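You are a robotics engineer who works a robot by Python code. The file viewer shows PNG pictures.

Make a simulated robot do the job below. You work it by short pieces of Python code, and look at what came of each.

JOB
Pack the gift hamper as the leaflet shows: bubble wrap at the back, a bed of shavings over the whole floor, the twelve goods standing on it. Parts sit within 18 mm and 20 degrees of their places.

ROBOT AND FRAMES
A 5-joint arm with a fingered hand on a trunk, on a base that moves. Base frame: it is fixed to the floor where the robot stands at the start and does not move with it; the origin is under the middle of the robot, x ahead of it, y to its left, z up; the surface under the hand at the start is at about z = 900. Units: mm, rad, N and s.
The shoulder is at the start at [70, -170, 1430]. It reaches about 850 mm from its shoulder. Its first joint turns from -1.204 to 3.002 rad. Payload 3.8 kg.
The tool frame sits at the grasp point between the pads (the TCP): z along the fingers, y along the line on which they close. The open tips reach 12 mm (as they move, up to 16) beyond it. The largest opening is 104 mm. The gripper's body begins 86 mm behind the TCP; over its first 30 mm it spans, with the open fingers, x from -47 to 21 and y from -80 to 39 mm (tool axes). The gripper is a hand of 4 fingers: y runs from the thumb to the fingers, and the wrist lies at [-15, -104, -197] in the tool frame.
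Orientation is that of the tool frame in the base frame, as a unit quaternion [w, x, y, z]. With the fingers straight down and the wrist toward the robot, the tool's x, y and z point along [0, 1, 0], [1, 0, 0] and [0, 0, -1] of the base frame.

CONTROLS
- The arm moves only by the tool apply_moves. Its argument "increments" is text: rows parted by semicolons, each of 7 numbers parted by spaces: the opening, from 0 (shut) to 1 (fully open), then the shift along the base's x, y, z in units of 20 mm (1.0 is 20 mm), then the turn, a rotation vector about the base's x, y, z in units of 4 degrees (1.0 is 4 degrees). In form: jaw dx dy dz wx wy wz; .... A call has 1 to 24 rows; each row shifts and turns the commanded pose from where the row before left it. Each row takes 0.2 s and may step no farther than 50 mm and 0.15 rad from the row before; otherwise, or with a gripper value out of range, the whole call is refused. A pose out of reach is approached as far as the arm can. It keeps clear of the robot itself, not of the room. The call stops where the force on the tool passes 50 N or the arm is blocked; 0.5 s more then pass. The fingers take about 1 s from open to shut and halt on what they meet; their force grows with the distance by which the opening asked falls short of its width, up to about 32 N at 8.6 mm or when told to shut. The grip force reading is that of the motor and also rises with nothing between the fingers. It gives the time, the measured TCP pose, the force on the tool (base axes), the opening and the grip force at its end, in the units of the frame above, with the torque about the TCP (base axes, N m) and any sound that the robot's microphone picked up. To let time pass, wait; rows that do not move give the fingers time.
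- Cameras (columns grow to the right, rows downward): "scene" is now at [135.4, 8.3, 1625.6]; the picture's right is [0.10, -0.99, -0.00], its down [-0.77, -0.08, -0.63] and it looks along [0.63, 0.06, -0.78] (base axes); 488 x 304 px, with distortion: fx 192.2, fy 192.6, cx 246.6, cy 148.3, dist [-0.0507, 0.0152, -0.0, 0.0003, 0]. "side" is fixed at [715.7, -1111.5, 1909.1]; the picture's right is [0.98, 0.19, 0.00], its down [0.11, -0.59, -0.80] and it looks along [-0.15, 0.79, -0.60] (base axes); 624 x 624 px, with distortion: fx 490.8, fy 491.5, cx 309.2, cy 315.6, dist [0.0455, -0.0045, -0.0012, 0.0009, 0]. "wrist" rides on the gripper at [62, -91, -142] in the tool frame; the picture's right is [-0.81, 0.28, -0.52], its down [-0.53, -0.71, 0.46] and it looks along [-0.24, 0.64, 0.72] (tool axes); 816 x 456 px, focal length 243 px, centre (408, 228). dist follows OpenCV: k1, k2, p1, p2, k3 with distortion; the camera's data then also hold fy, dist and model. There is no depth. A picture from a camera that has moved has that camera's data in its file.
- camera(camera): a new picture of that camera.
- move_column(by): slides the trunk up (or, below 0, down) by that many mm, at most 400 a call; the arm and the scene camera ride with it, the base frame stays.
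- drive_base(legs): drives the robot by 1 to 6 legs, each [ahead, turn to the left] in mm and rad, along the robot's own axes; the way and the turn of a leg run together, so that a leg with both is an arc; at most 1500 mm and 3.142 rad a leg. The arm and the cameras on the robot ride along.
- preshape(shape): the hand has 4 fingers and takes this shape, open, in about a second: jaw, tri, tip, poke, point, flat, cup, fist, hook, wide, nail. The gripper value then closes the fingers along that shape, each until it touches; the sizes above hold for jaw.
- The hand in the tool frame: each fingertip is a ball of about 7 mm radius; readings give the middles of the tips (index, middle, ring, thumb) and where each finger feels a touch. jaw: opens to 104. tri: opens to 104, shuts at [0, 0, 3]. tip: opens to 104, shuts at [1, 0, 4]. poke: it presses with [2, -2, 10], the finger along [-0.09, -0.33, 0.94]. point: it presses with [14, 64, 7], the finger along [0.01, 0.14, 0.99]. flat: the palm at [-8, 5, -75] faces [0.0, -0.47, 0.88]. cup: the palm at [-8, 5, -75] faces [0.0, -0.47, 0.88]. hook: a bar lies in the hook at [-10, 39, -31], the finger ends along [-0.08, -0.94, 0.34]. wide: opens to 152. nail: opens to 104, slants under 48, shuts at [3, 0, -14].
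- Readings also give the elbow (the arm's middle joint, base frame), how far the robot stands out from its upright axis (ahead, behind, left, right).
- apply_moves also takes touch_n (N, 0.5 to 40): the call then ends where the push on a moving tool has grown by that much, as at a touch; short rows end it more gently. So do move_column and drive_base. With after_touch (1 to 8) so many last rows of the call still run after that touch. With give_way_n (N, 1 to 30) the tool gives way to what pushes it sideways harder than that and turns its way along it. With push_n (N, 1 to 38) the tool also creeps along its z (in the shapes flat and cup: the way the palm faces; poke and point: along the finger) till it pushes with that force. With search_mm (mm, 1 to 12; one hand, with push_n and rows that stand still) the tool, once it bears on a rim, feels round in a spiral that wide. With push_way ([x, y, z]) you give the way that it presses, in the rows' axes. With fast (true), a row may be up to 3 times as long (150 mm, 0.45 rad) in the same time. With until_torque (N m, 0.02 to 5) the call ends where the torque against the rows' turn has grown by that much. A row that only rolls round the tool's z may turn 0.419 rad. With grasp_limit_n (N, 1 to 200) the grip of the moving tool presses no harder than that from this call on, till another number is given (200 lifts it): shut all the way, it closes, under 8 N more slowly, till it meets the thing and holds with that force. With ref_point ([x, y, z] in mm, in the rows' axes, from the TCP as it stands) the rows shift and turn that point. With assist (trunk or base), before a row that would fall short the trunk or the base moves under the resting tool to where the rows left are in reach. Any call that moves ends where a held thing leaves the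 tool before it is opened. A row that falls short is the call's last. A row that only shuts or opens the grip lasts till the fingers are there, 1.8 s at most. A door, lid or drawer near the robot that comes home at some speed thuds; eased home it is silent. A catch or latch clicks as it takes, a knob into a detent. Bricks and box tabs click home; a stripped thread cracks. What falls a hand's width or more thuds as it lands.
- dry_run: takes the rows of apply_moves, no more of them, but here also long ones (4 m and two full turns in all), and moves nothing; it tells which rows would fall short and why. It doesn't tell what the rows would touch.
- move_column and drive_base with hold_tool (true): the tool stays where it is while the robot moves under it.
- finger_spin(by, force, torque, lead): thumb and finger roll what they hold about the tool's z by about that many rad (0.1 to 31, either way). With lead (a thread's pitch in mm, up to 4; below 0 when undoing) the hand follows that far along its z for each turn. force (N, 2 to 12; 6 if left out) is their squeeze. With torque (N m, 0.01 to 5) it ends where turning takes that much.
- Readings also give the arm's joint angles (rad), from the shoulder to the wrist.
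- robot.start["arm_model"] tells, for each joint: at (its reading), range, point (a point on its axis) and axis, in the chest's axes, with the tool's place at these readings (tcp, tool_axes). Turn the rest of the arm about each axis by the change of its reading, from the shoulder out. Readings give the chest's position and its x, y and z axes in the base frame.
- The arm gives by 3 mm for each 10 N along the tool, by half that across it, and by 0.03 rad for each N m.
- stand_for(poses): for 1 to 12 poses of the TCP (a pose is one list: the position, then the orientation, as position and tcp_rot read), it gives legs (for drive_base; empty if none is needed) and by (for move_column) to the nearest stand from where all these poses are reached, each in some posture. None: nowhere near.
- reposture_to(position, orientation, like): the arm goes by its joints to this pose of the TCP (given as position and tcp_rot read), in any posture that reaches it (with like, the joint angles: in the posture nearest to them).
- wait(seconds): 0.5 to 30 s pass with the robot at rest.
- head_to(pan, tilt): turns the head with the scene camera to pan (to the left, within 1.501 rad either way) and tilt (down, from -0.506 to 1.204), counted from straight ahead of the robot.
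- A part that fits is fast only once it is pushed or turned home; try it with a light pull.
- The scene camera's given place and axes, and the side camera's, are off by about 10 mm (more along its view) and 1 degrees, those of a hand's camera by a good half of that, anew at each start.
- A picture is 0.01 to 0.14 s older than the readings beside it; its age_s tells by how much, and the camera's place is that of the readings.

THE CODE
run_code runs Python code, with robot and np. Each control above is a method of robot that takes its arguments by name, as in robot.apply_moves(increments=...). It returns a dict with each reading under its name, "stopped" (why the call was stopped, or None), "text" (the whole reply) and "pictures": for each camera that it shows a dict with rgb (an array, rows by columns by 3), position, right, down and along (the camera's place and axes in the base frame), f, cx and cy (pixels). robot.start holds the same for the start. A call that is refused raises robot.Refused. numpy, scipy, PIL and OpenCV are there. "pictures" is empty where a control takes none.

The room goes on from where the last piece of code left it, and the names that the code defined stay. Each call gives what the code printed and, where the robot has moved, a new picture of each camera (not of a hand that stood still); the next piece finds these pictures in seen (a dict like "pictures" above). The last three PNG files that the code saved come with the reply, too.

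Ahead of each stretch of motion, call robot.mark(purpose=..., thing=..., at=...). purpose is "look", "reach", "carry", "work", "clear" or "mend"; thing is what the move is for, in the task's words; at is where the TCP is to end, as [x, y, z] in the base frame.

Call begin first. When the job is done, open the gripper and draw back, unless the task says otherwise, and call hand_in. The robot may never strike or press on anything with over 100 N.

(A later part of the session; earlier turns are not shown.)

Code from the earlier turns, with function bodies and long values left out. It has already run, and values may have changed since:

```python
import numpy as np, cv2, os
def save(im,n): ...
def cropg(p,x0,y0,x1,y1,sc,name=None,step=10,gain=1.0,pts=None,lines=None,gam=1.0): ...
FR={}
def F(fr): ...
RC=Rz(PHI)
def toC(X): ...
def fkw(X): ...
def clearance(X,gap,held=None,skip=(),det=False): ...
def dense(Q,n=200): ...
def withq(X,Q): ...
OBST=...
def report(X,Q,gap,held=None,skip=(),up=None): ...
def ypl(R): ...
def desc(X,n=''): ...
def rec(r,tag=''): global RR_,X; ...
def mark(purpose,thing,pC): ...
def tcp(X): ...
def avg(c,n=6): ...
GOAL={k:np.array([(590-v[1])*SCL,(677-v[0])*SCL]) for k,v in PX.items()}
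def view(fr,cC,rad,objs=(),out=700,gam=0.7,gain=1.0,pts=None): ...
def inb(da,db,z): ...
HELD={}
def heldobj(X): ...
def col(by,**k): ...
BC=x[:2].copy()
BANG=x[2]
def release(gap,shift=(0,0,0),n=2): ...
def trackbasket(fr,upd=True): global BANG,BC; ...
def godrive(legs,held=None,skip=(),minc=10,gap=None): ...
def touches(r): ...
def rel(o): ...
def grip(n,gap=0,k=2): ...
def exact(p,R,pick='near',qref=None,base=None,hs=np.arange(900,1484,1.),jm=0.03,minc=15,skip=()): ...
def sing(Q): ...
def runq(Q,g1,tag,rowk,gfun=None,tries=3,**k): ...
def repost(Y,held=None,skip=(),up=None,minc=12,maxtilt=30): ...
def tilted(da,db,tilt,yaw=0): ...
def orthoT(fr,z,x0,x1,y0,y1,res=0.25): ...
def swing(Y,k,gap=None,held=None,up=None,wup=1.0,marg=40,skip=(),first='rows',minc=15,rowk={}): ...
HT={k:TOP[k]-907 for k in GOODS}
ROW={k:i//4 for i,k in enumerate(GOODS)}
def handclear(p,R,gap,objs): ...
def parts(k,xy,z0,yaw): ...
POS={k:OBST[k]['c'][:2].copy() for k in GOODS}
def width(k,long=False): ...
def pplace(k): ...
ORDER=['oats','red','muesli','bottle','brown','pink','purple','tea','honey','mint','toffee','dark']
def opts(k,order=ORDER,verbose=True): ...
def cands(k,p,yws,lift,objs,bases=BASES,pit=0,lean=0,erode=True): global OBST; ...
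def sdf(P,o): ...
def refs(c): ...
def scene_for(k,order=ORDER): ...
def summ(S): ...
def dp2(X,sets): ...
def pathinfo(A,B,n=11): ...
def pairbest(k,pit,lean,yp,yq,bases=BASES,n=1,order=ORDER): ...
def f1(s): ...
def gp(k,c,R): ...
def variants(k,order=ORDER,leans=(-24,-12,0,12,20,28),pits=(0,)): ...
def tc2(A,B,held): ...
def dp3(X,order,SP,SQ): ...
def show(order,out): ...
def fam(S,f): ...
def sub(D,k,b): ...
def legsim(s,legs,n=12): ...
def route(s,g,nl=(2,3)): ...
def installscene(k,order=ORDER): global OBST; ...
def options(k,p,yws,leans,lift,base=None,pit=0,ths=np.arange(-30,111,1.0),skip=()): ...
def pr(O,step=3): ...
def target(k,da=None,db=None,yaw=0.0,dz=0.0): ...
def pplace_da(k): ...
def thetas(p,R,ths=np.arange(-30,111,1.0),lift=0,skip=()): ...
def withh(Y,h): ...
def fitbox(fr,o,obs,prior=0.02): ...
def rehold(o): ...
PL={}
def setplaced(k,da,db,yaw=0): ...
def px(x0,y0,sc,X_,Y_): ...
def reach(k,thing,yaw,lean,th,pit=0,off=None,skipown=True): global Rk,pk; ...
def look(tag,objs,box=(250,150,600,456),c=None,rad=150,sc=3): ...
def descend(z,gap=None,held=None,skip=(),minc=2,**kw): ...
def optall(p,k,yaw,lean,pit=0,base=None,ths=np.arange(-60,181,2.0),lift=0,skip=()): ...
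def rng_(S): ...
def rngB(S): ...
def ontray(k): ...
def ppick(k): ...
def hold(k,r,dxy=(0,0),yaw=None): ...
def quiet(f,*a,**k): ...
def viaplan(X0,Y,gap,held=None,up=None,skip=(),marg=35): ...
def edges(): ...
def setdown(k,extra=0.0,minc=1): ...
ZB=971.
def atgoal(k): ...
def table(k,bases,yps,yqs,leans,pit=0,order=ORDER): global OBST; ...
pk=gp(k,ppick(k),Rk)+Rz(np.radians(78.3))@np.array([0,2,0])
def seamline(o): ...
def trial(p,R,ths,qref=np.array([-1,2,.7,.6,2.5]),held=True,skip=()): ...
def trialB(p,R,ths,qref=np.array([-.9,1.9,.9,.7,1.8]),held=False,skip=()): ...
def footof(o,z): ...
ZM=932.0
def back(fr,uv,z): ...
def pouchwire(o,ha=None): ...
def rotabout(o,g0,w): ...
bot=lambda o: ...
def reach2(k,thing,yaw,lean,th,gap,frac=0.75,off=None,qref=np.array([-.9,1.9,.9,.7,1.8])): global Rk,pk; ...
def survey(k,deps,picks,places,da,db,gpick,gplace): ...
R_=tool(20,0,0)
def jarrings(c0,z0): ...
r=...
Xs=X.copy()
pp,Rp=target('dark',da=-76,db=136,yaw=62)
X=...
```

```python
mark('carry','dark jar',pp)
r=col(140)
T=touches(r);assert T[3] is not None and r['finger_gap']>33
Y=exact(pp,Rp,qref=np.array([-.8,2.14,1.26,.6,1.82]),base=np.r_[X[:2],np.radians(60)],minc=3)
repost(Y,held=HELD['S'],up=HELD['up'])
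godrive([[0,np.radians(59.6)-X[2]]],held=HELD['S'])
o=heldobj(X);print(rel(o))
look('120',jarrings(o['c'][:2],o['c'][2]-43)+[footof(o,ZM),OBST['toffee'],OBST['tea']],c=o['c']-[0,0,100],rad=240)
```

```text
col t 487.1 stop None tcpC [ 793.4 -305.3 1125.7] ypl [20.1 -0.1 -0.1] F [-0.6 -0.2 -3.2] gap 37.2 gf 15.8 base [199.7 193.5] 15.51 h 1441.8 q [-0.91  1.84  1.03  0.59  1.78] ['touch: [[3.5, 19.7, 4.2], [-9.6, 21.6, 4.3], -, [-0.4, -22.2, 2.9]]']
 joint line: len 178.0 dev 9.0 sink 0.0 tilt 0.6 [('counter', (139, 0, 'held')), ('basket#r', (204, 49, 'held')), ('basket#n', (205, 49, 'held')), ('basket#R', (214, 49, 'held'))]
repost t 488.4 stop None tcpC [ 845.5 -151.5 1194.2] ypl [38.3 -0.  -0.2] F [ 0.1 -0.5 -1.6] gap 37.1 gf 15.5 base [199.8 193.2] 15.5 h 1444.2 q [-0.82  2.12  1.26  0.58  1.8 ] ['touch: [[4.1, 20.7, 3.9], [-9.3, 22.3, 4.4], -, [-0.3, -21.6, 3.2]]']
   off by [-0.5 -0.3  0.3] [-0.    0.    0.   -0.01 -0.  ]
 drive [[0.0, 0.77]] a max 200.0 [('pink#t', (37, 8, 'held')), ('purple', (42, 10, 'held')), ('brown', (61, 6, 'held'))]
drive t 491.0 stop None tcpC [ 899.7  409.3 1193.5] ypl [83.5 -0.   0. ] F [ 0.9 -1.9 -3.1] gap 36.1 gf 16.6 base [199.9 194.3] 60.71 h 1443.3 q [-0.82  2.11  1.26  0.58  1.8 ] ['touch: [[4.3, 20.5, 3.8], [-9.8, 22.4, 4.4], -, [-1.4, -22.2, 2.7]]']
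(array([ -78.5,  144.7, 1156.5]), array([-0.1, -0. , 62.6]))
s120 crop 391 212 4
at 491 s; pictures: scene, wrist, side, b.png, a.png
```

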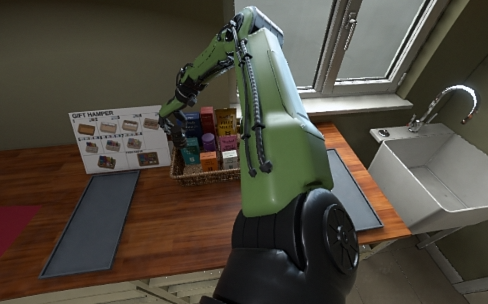

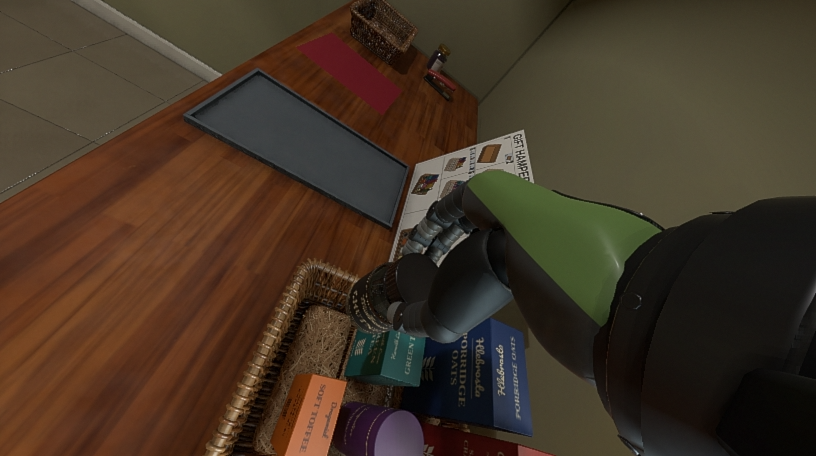

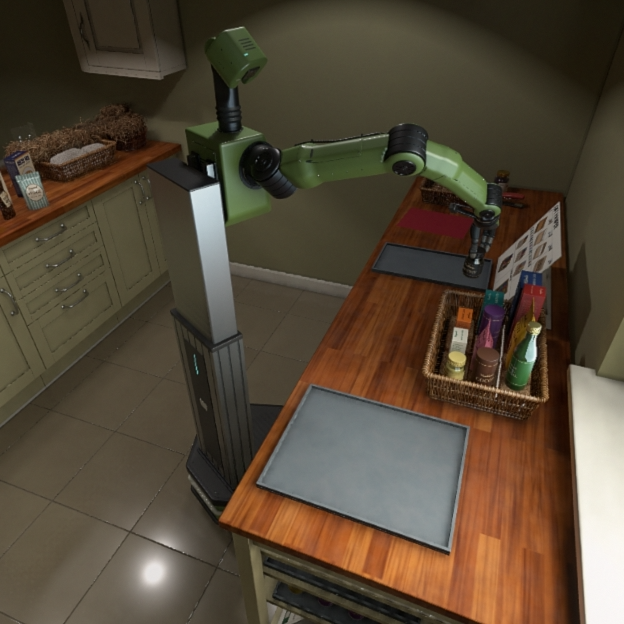

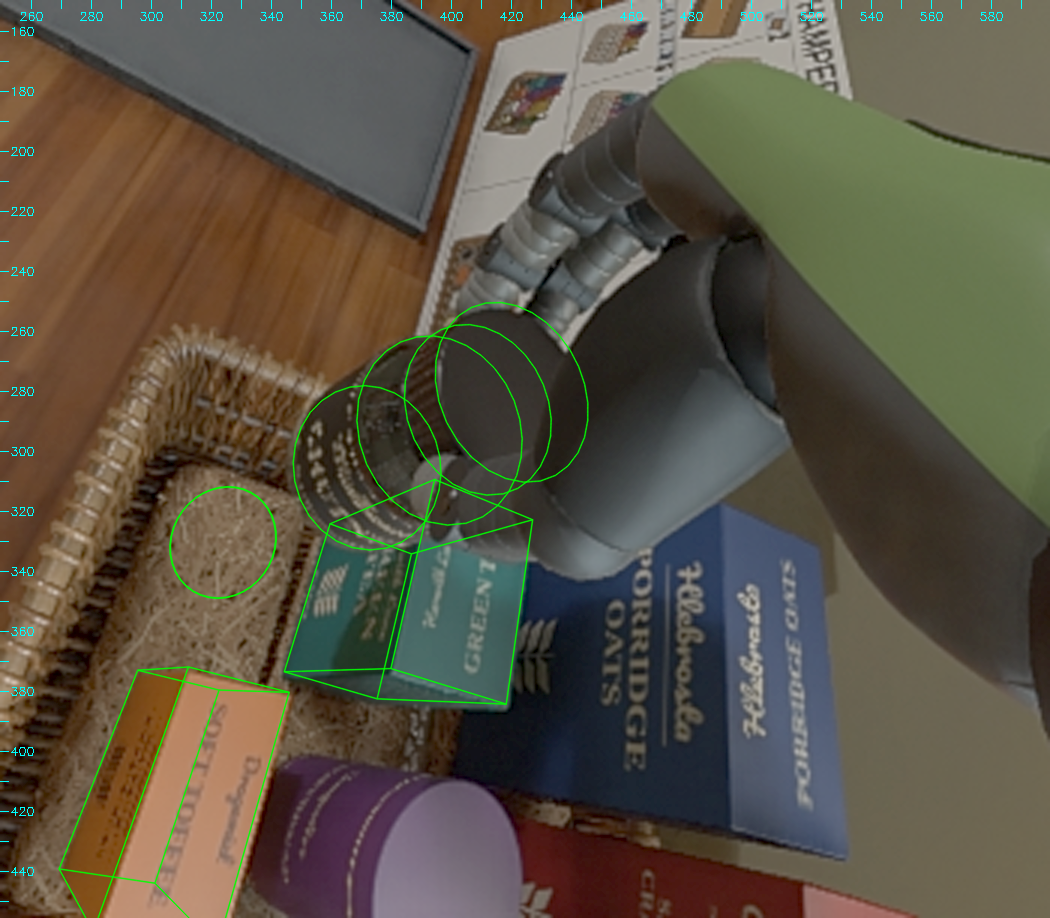

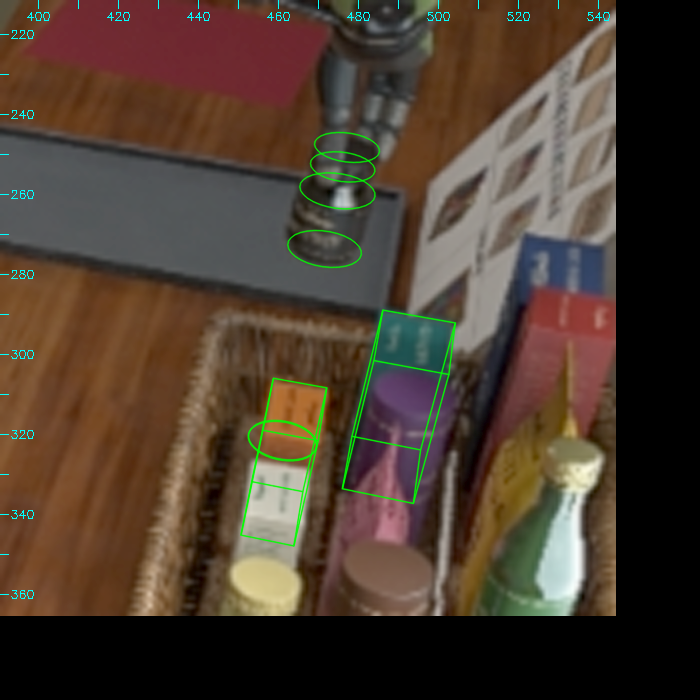

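```python
Y=exact(pp,Rp,minc=3);desc(Y,'over')
repost(Y,held=HELD['S'],up=HELD['up'],minc=12)
o=heldobj(X);print(rel(o))
r=setdown('dark',extra=-1.0,minc=5)
o=heldobj(X)
for g in (52,56,60): print(g,clearance(np.linspace(X,withh(X,X[3]+140),14),g,None,(),True)[:4])
look('121',jarrings(o['c'][:2],o['c'][2]-43)+[OBST['toffee'],OBST['tea']],c=o['c'],rad=180)
```

```text
over base [200. 194.] 60.7 h 1270.0 q [-0.83  2.09  1.26  0.58  1.79] tcp [ 902.3  400.5 1012.1] ypl [82.9 -0.  -0.2] elbow [ 709.  154. 1363.]
 joint line: len 13.0 dev 0.0 sink 0.0 tilt 0.1 [('tea', (56, 49, 'held')), ('purple', (77, 49, 'held')), ('toffee', (78, 49, 'held')), ('oats', (104, 49, 'held'))]
repost t 491.9 stop None tcpC [ 901.8  399.7 1184.3] ypl [83.1 -0.   0. ] F [-0.4 -0.5 -2.7] gap 36.1 gf 16.0 base [199.9 194.5] 60.66 h 1442.8 q [-0.83  2.09  1.26  0.58  1.78] ['touch: [[4.7, 20.0, 4.0], [-9.4, 21.4, 4.3], -, [-0.9, -22.2, 3.2]]']
   off by [-0.5 -0.8 -0.7] [ 0. -0.  0.  0. -0.]
(array([ -76.6,  135.1, 1147.3]), array([ 0.1,  0.1, 62.1]))
 down [('tea', (14, 13, 'hand12')), ('toffee', (16, 13, 'hand17')), ('basket#N', (22, 13, 'held')), ('basket#l', (22, 13, 'hand1'))]
col t 494.3 stop None tcpC [ 901.9  400.2 1013.3] ypl [83.1 -0.1 -0.2] F [-1.1 -0.8  0.9] gap 36.2 gf 16.2 base [200.  194.3] 60.67 h 1272.9 q [-0.83  2.09  1.26  0.57  1.79] ['touch: [[4.1, 19.9, 4.4], [-9.9, 22.0, 3.8], -, [0.2, -22.0, 2.8]]']
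bottom 933.2 (array([-76.4, 135.4, 976.3]), array([-0.2,  0. , 62. ])) Fz 0.9
52 [('toffee', (11, 0, 'hand16')), ('basket#l', (15, 0, 'hand1')), ('tea', (16, 0, 'hand12')), ('basket#L', (18, 0, 'hand1'))]
56 [('toffee', (9, 0, 'hand16')), ('basket#l', (14, 0, 'hand1')), ('basket#L', (16, 0, 'hand1')), ('tea', (16, 0, 'hand12'))]
60 [('toffee', (7, 0, 'hand16')), ('basket#l', (13, 0, 'hand1')), ('basket#L', (16, 0, 'hand1')), ('tea', (16, 0, 'hand10'))]
s121 crop 407 256 6
at 494 s; pictures: scene, wrist, side, b.png, a.png
```

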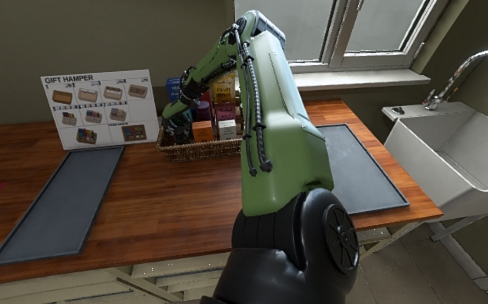

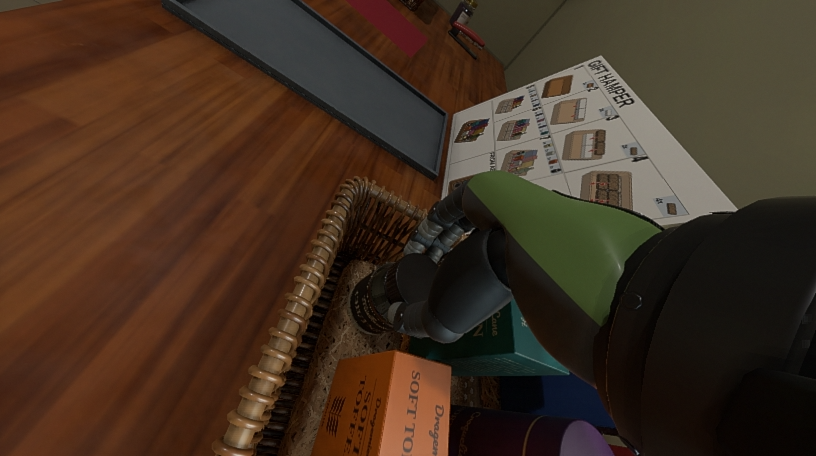

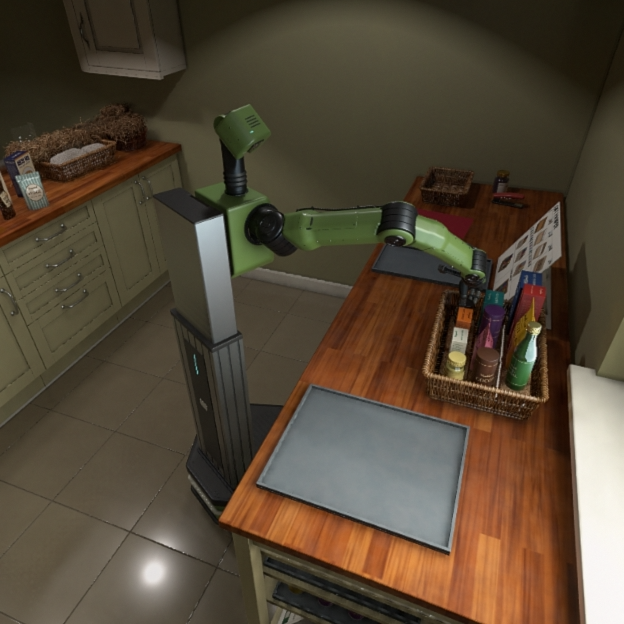

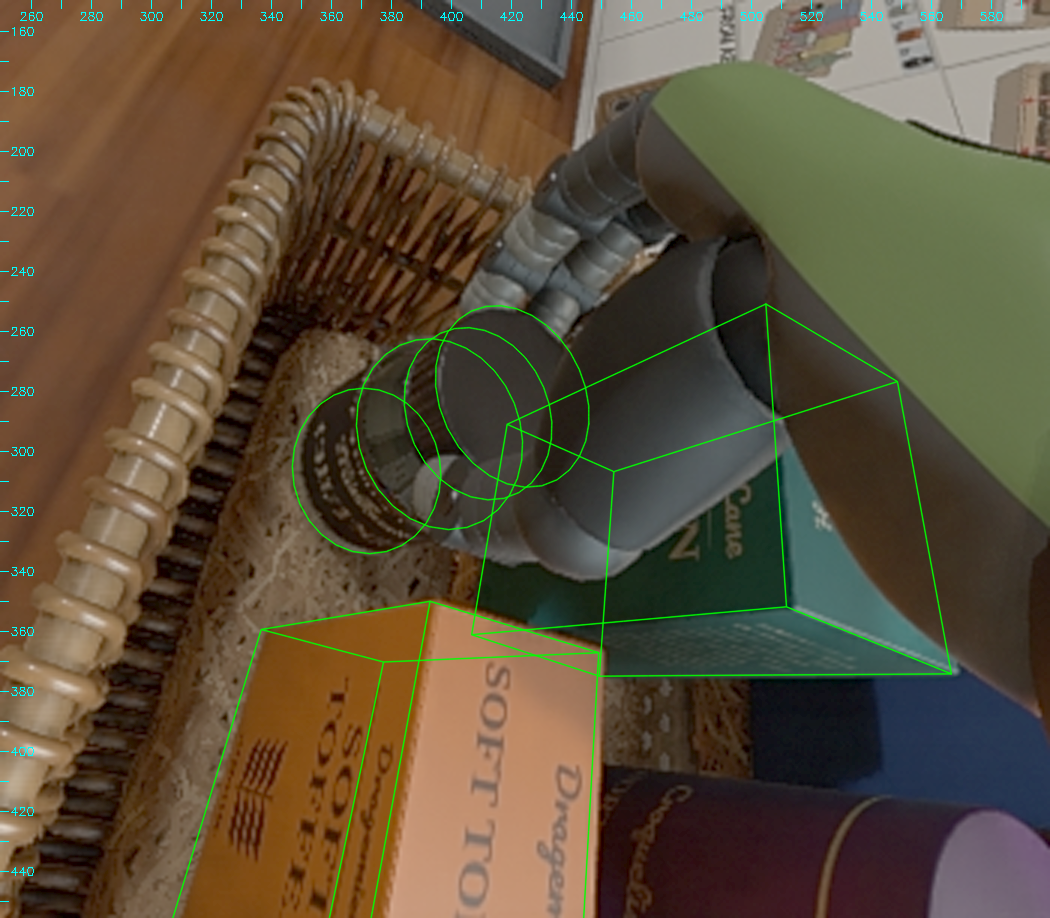

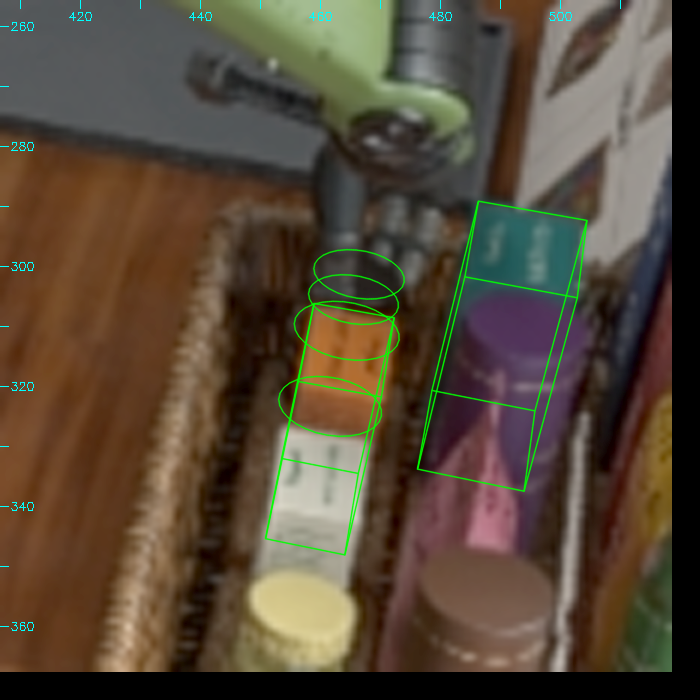

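```python
mark('clear','dark jar',tcp(X)+[0,0,170])
release(55,n=2)
HELD.clear();setplaced('dark',-76.4,135.4,0)
col(170)
look('122',jarrings(OBST['dark']['c'][:2],ZM)+[OBST['toffee'],OBST['tea'],OBST['purple'],OBST['oats']],c=OBST['purple']['c'],rad=260)
for k_ in ORDER: print(k_,PL[k_],GOAL[k_].round(),np.hypot(*(np.array(PL[k_][:2])-GOAL[k_])).round(1))
```

```text
open t 495.8 stop None tcpC [ 902.7  400.2 1011.7] ypl [83.1 -0.   0.1] F [ 0.2 -0.2  0.3] gap 53.3 gf 0.1 base [200.5 194.6] 60.67 h 1269.2 q [-0.83  2.09  1.25  0.58  1.79] ['mean force: [-0.25, 0.42, 0.69]', "joints allow a turn about the tool's z of: [0.0, 0.0]"]
col t 498.4 stop None tcpC [ 903.2  399.5 1180. ] ypl [83.1 -0.   0.1] F [-0.1 -0.3  0.4] gap 53.6 gf 0.0 base [201.6 194.3] 60.67 h 1438.8 q [-0.83  2.09  1.26  0.58  1.78] []
s122 crop 402 241 4
oats (81.5, 121.5, -0.7) [ 76. 120.] 5.4
red (83.3, 34.3, 0) [76. 35.] 7.1
muesli (83, -52, 0) [ 76. -55.] 7.7
bottle (83, -140, 0) [  76. -140.] 7.1
brown (0.5, -136.5, 0) [  -0. -135.] 1.6
pink (-8, -48, -2) [  0. -49.] 8.1
purple (0.5, 40, 0) [ 0. 45.] 5.4
tea (-1, 132, -1.3) [  0. 130.] 2.5
honey (-75, -135, 0) [ -76. -136.] 1.4
mint (-76.5, -46.5, 0) [-76. -48.] 1.6
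toffee (-76, 48, 0) [-75.  49.] 1.4
dark (-76.4, 135.4, 0) [-75. 135.] 1.0
at 498 s; pictures: scene, wrist, side, b.png, a.png
```

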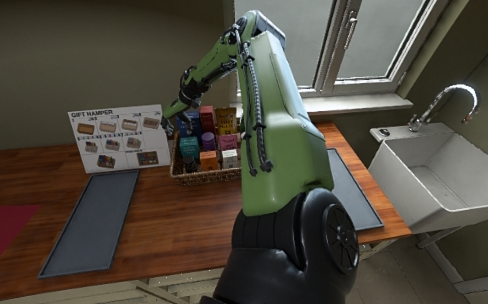

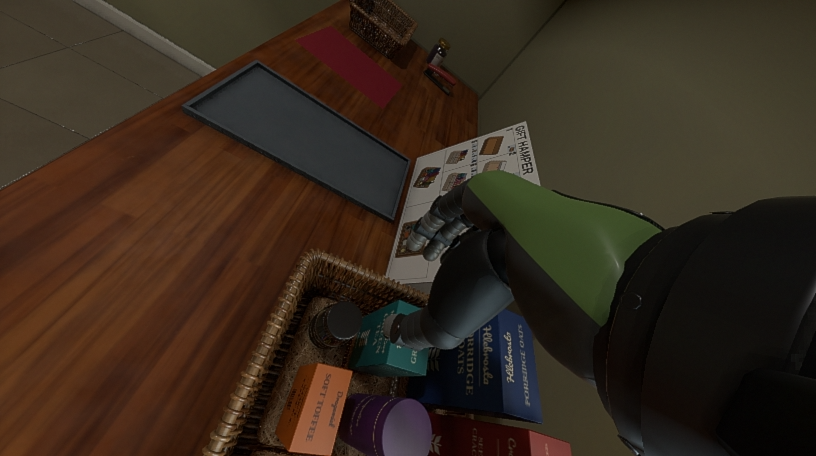

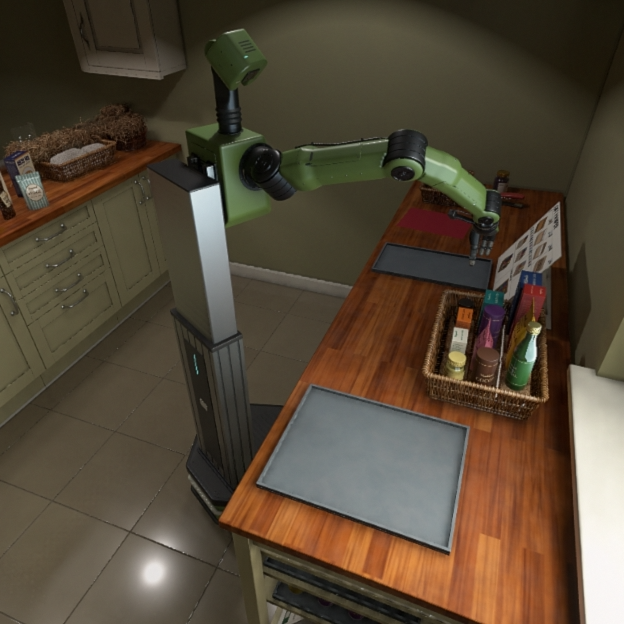

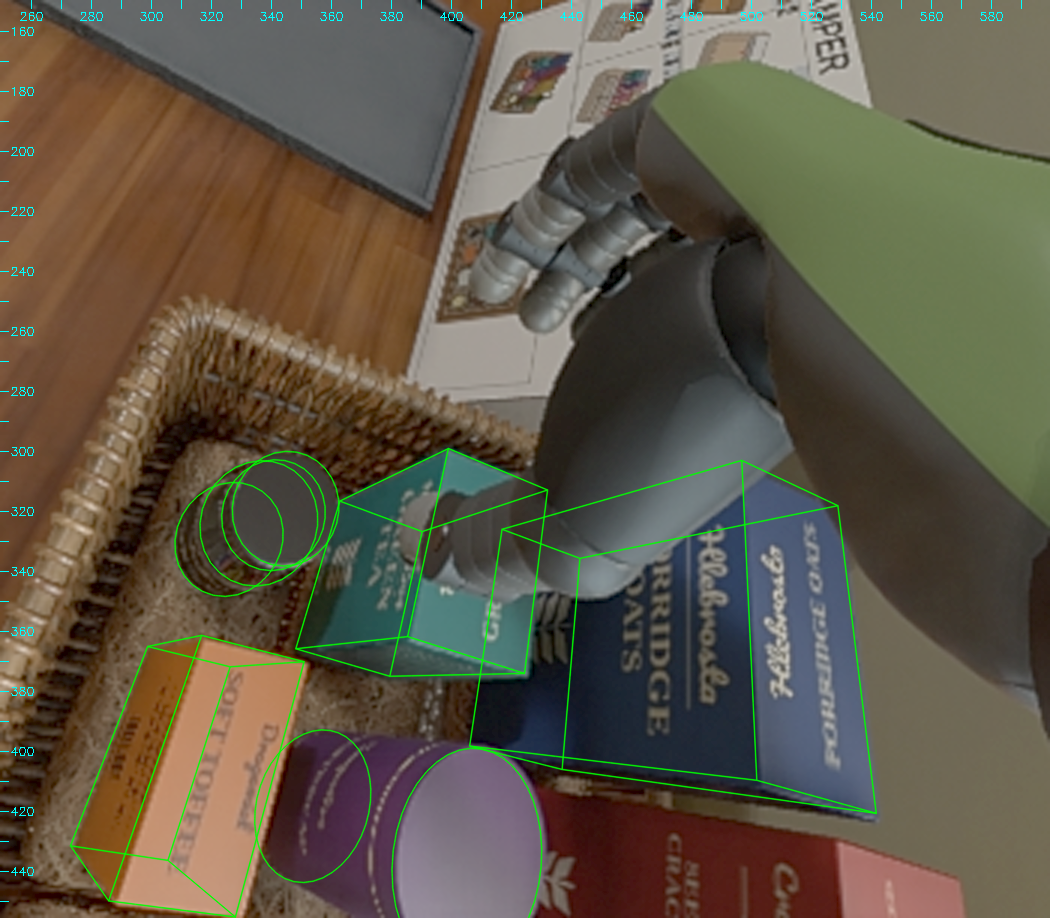

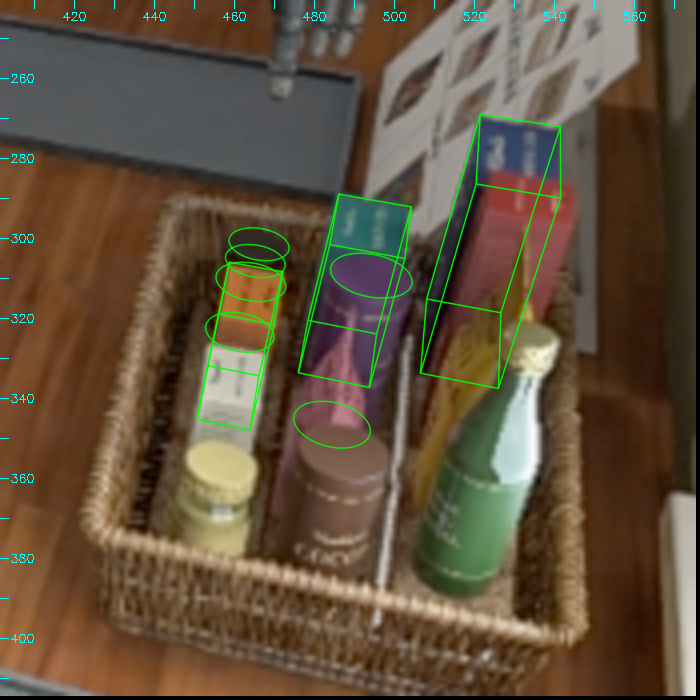

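```python
pw=F('w122');p0,R0,_=fkw(X);p0=p0[0];R0=R0[0]
cpos=R0.T@(toC(pw['position'])-p0);cax=np.array([R0.T@(RC.T@np.array(pw[k_])) for k_ in ('right','down','along')])
pts=np.array([inb(a,b,z) for a in(-150,150) for b in(-215,215) for z in(1006,)]+[inb(83,b,1165) for b in(-150,170)])
rng=np.random.default_rng(0);Q=X[4:]+rng.uniform([-0.2,-0.6,0,-0.7,-0.6],[0.5,0.5,0.8,0.7,0.9],(200000,5))
XX=withq(X,Q);P,R,_=fkw(XX)
C=P+R@cpos;D=pts[None]-C[:,None];L=np.einsum('nij,nkj->nki',np.einsum('ij,nkj->nik',cax,R),D)
u=408+243*L[...,0]/L[...,2];v=228+243*L[...,1]/L[...,2]
ok=(L[...,2]>50).all(1)&(u>10).all(1)&(v>10).all(1)&(v<450).all(1)&((u<385)|((v<160)&(u<700))).all(1)&(P[:,0]<790)&(P[:,2]>1170)&(R[:,2,2]<-0.8)
print(ok.sum())
cost=np.linalg.norm(P-p0,axis=1)/300+np.linalg.norm(Q-X[4:],axis=1)
for i in np.where(ok)[0][np.argsort(cost[ok])[:6]]: print(Q[i].round(2),P[i].round(),ypl(R[i]).round(),cost[i].round(2),u[i].round(),v[i].round())
```

```text
0
at 498 s; pictures: none, as the robot has not moved
```

```python
pts=np.array([inb(PL[k_][0],PL[k_][1],(ZB if ROW[k_]==0 else ZM)+HT[k_]) for k_ in ORDER])
D=pts[None]-C[:,None];L=np.einsum('nij,nkj->nki',np.einsum('ij,nkj->nik',cax,R),D)
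u=408+243*L[...,0]/L[...,2];v=228+243*L[...,1]/L[...,2]
vis=((L[...,2]>50)&(u>10)&(v>10)&(v<450)&((u<385)|((v<160)&(u<700)))).sum(1)
ok=(P[:,0]<790)&(P[:,2]>1170)&(R[:,2,2]<-0.8)
cost=np.linalg.norm(P-p0,axis=1)/300+np.linalg.norm(Q-X[4:],axis=1)
for n_ in (0,4,6,8,10,12):
    m=ok&(vis>=n_)
    if m.any():
        i=np.where(m)[0][cost[m].argmin()];print(n_,vis[i],Q[i].round(2),P[i].round(),ypl(R[i]).round(),cost[i].round(2))
```

```text
0 0 [-0.76  2.16  1.47  0.71  1.73] [ 789.  430. 1193.] [101.  -1.  10.] 0.67
4 4 [-0.67  2.57  1.28  1.1   1.21] [ 787.  503. 1338.] [145. -13.  -9.] 1.66
at 498 s; pictures: none, as the robot has not moved
```

```python
qg=np.array([-0.76,2.18,1.55,0.60,1.70]);Qd=np.array([X[4:],qg]);Yg=withq(X,qg)[0];desc(Yg,'end')
report(X,Qd,104,None,())
c=clearance(withq(X,dense(Qd,20)),104,None,())[0].min();print(c)
if c>30:
    mark('clear','hamper',tcp(Yg))
    runq(Qd,1.0,'back',dict(smm=22,srad=0.07,sq=0.12))
FR['sEnd']=('side',avg('side',6));FR['cEnd']=('scene',avg('scene',6));FR['wEnd']=('wrist',avg('wrist',3))
allg=[OBST[k_] for k_ in OBST if k_.split('#')[0] in ORDER]
save(view('sEnd',inb(0,0,1020),270,[],out=900),'a.png')
save(view('cEnd',inb(0,0,1020),300,[],out=900),'b.png')
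```

```text
end base [202. 194.] 60.7 h 1439.0 q [-0.76  2.18  1.55  0.6   1.7 ] tcp [ 779.7  440.1 1183.1] ypl [101.4  -0.9   6.1] elbow [ 702.  171. 1559.]
 path len 131.0 straight 130.0 z 1180.0 1183.0 tilt None [('oats', (103, 0, 'hand10')), ('purple', (120, 0, 'hand15')), ('tea', (122, 0, 'hand10')), ('toffee', (138, 4, 'hand15')), ('red', (140, 0, 'hand15'))]
102.92930419758183
 cmdoff [-0.9  1.1  1.8] corr [ 0.3 -0.5 -1.2] [-0. -0. -0.] [(0, 0.1, 2.8), (3, 0.0, 2.5), (7, -0.2, 2.5), (8, 0.0, 2.5)]
back t 500.7 stop None tcpC [ 779.7  440.3 1183.7] ypl [101.3  -0.9   5.6] F [-0.3  0.4  0.4] gap 103.1 gf 0.0 base [200.5 194.3] 60.67 h 1440.8 q [-0.76  2.18  1.55  0.59  1.7 ] ["joints allow a turn about the tool's z of: [0.0, 0.0]"]
sEnd crop 396 238 4
cEnd crop 154 80 7
at 501 s; pictures: scene, wrist, side, a.png, b.png
```

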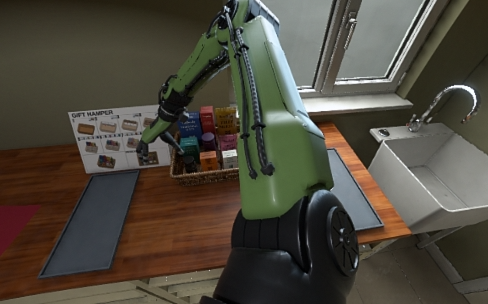

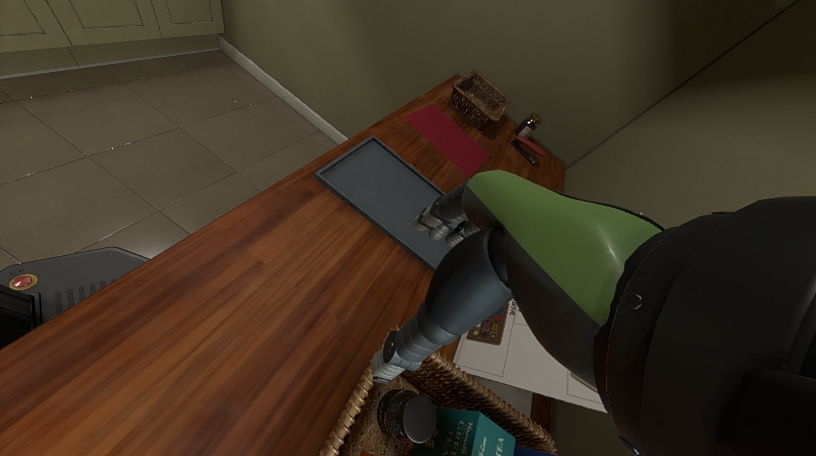

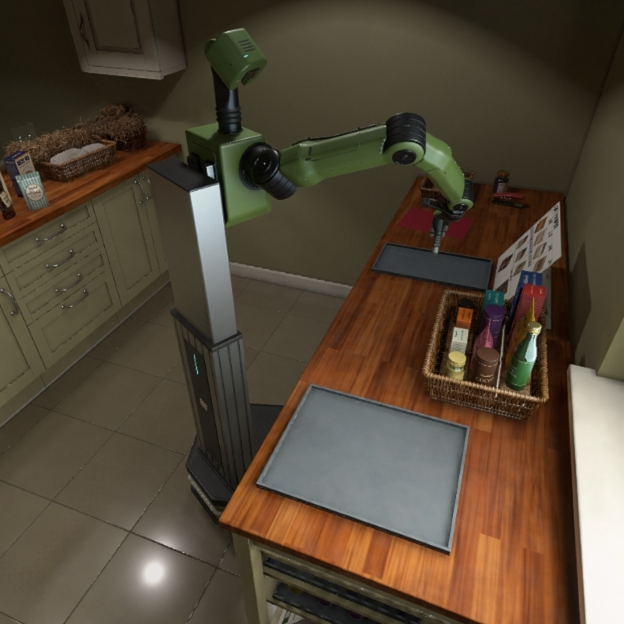

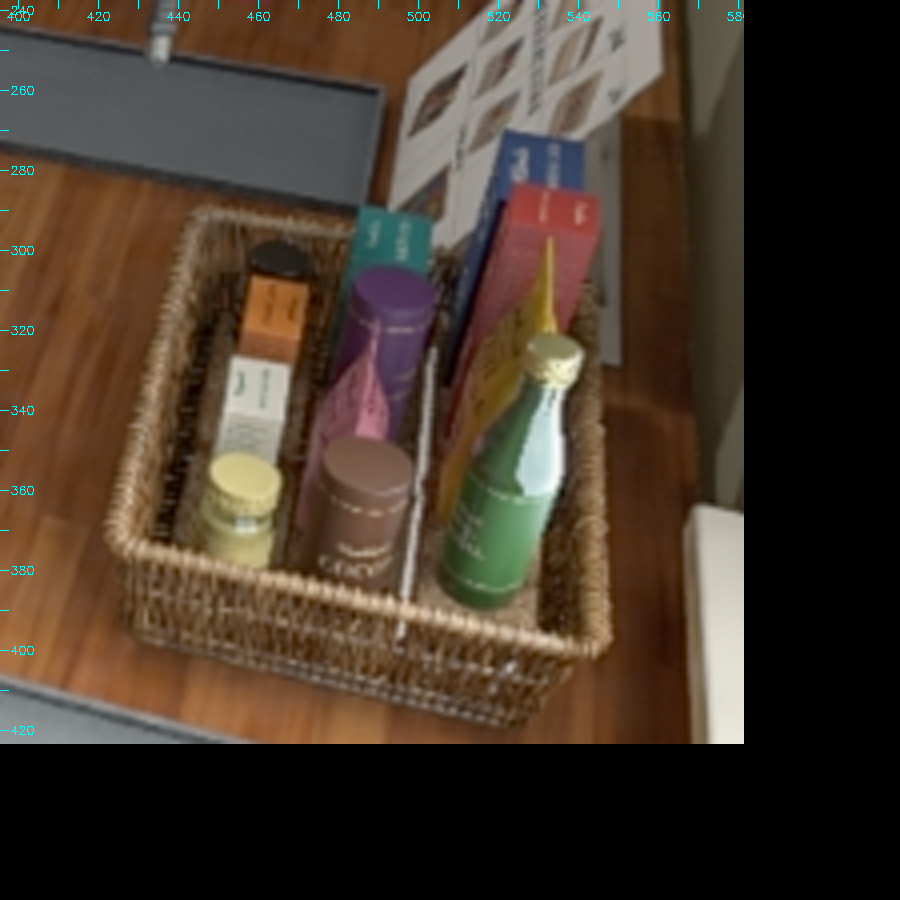

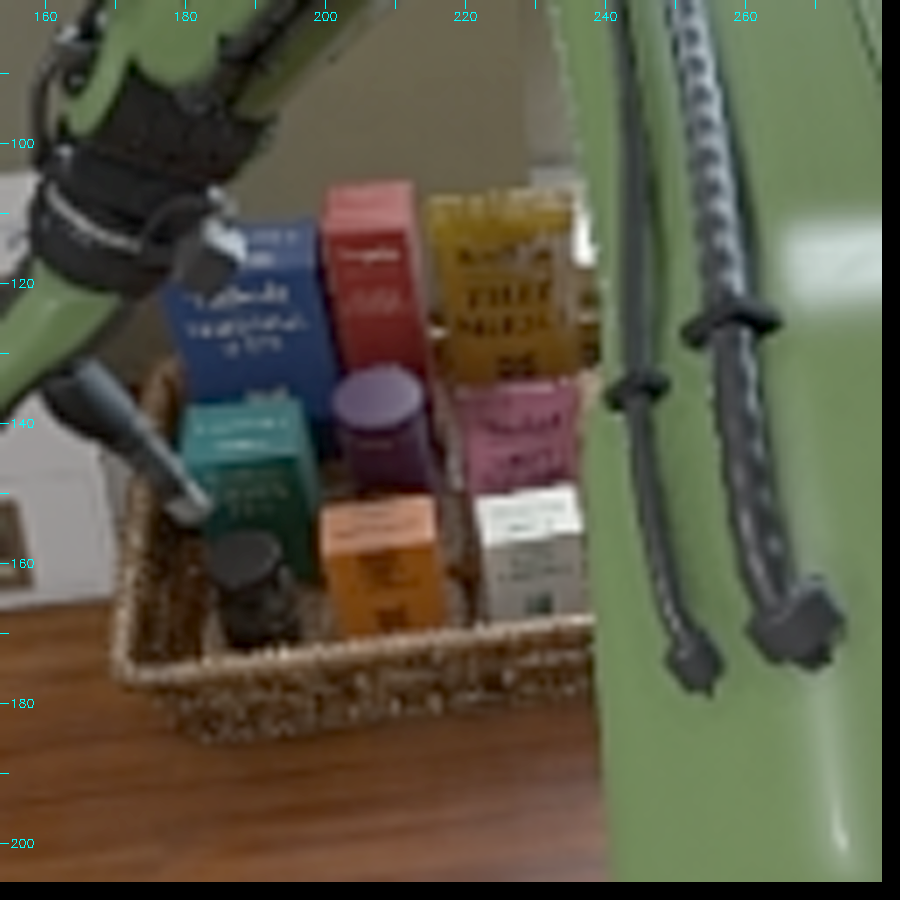

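```python
b0=(BC.copy(),BANG)
try: trackbasket('sEnd')
except Exception as e: print(e)
print(b0,BC,BANG)
tops=[]
for k_ in ORDER:
    o=OBST.get(k_+'#t',OBST[k_]);f=dict(o);f['c']=o['c']+[0,0,o['h'][2]];f['h']=np.r_[o['h'][:2],0.1]
    if k_ in('pink','muesli'): f['h'][0]=1
    tops.append(f)
save(view('sEnd',inb(0,0,1020),240,tops,out=1000),'a.png')
p=F('w54');save(cropg(p,130,260,230,355,9,gam=0.6),'b.png')
```

```text
basket sEnd [985.8 264.2] 0.67 cost 31.8
(array([985.794, 264.461]), np.float64(0.01178286023948093)) [985.788 264.233] 0.011738982218019141
sEnd crop 406 248 6
at 501 s; pictures: a.png, b.png
```

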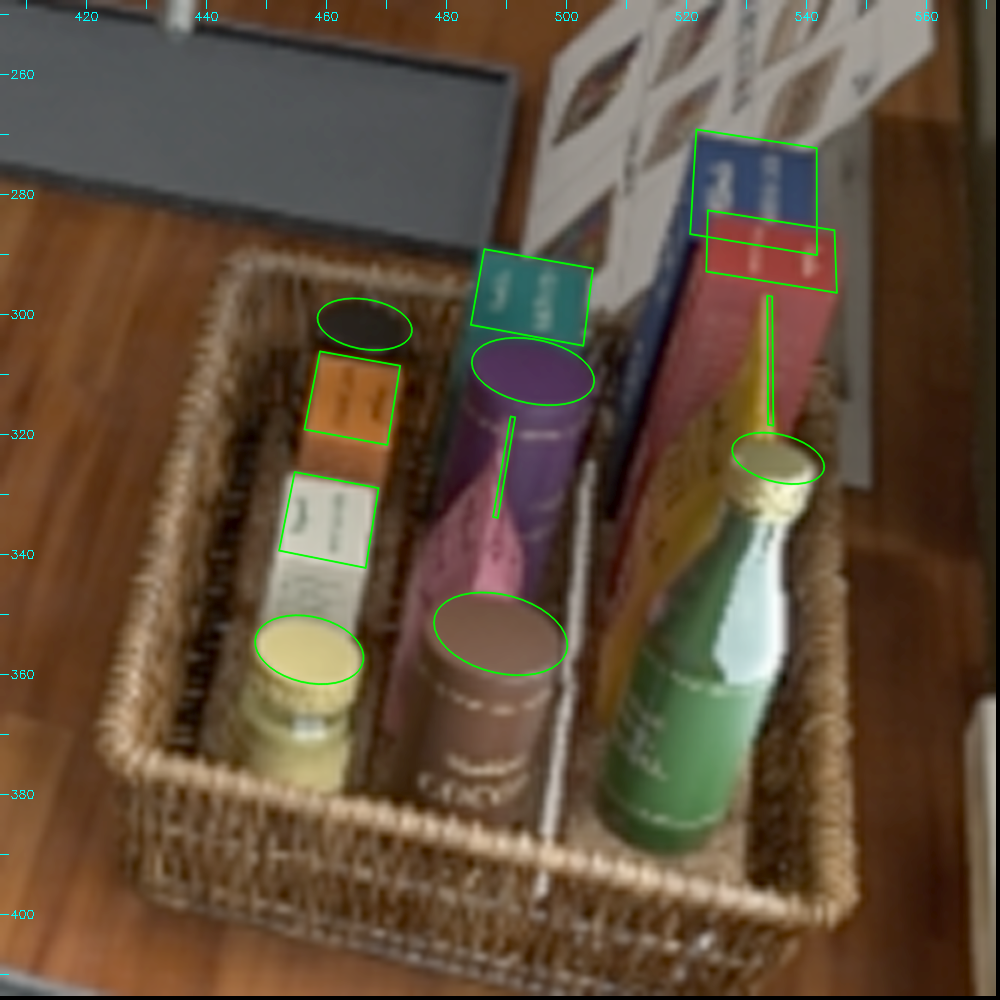

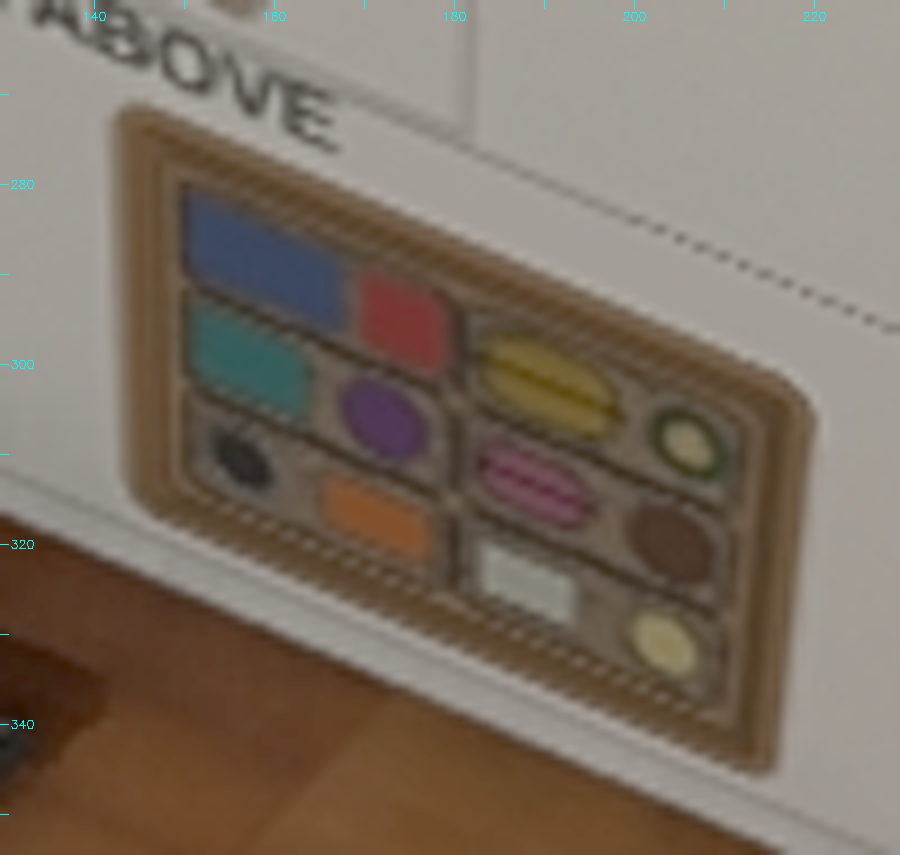

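Request:
hand_in()

```text
Handed in.
```

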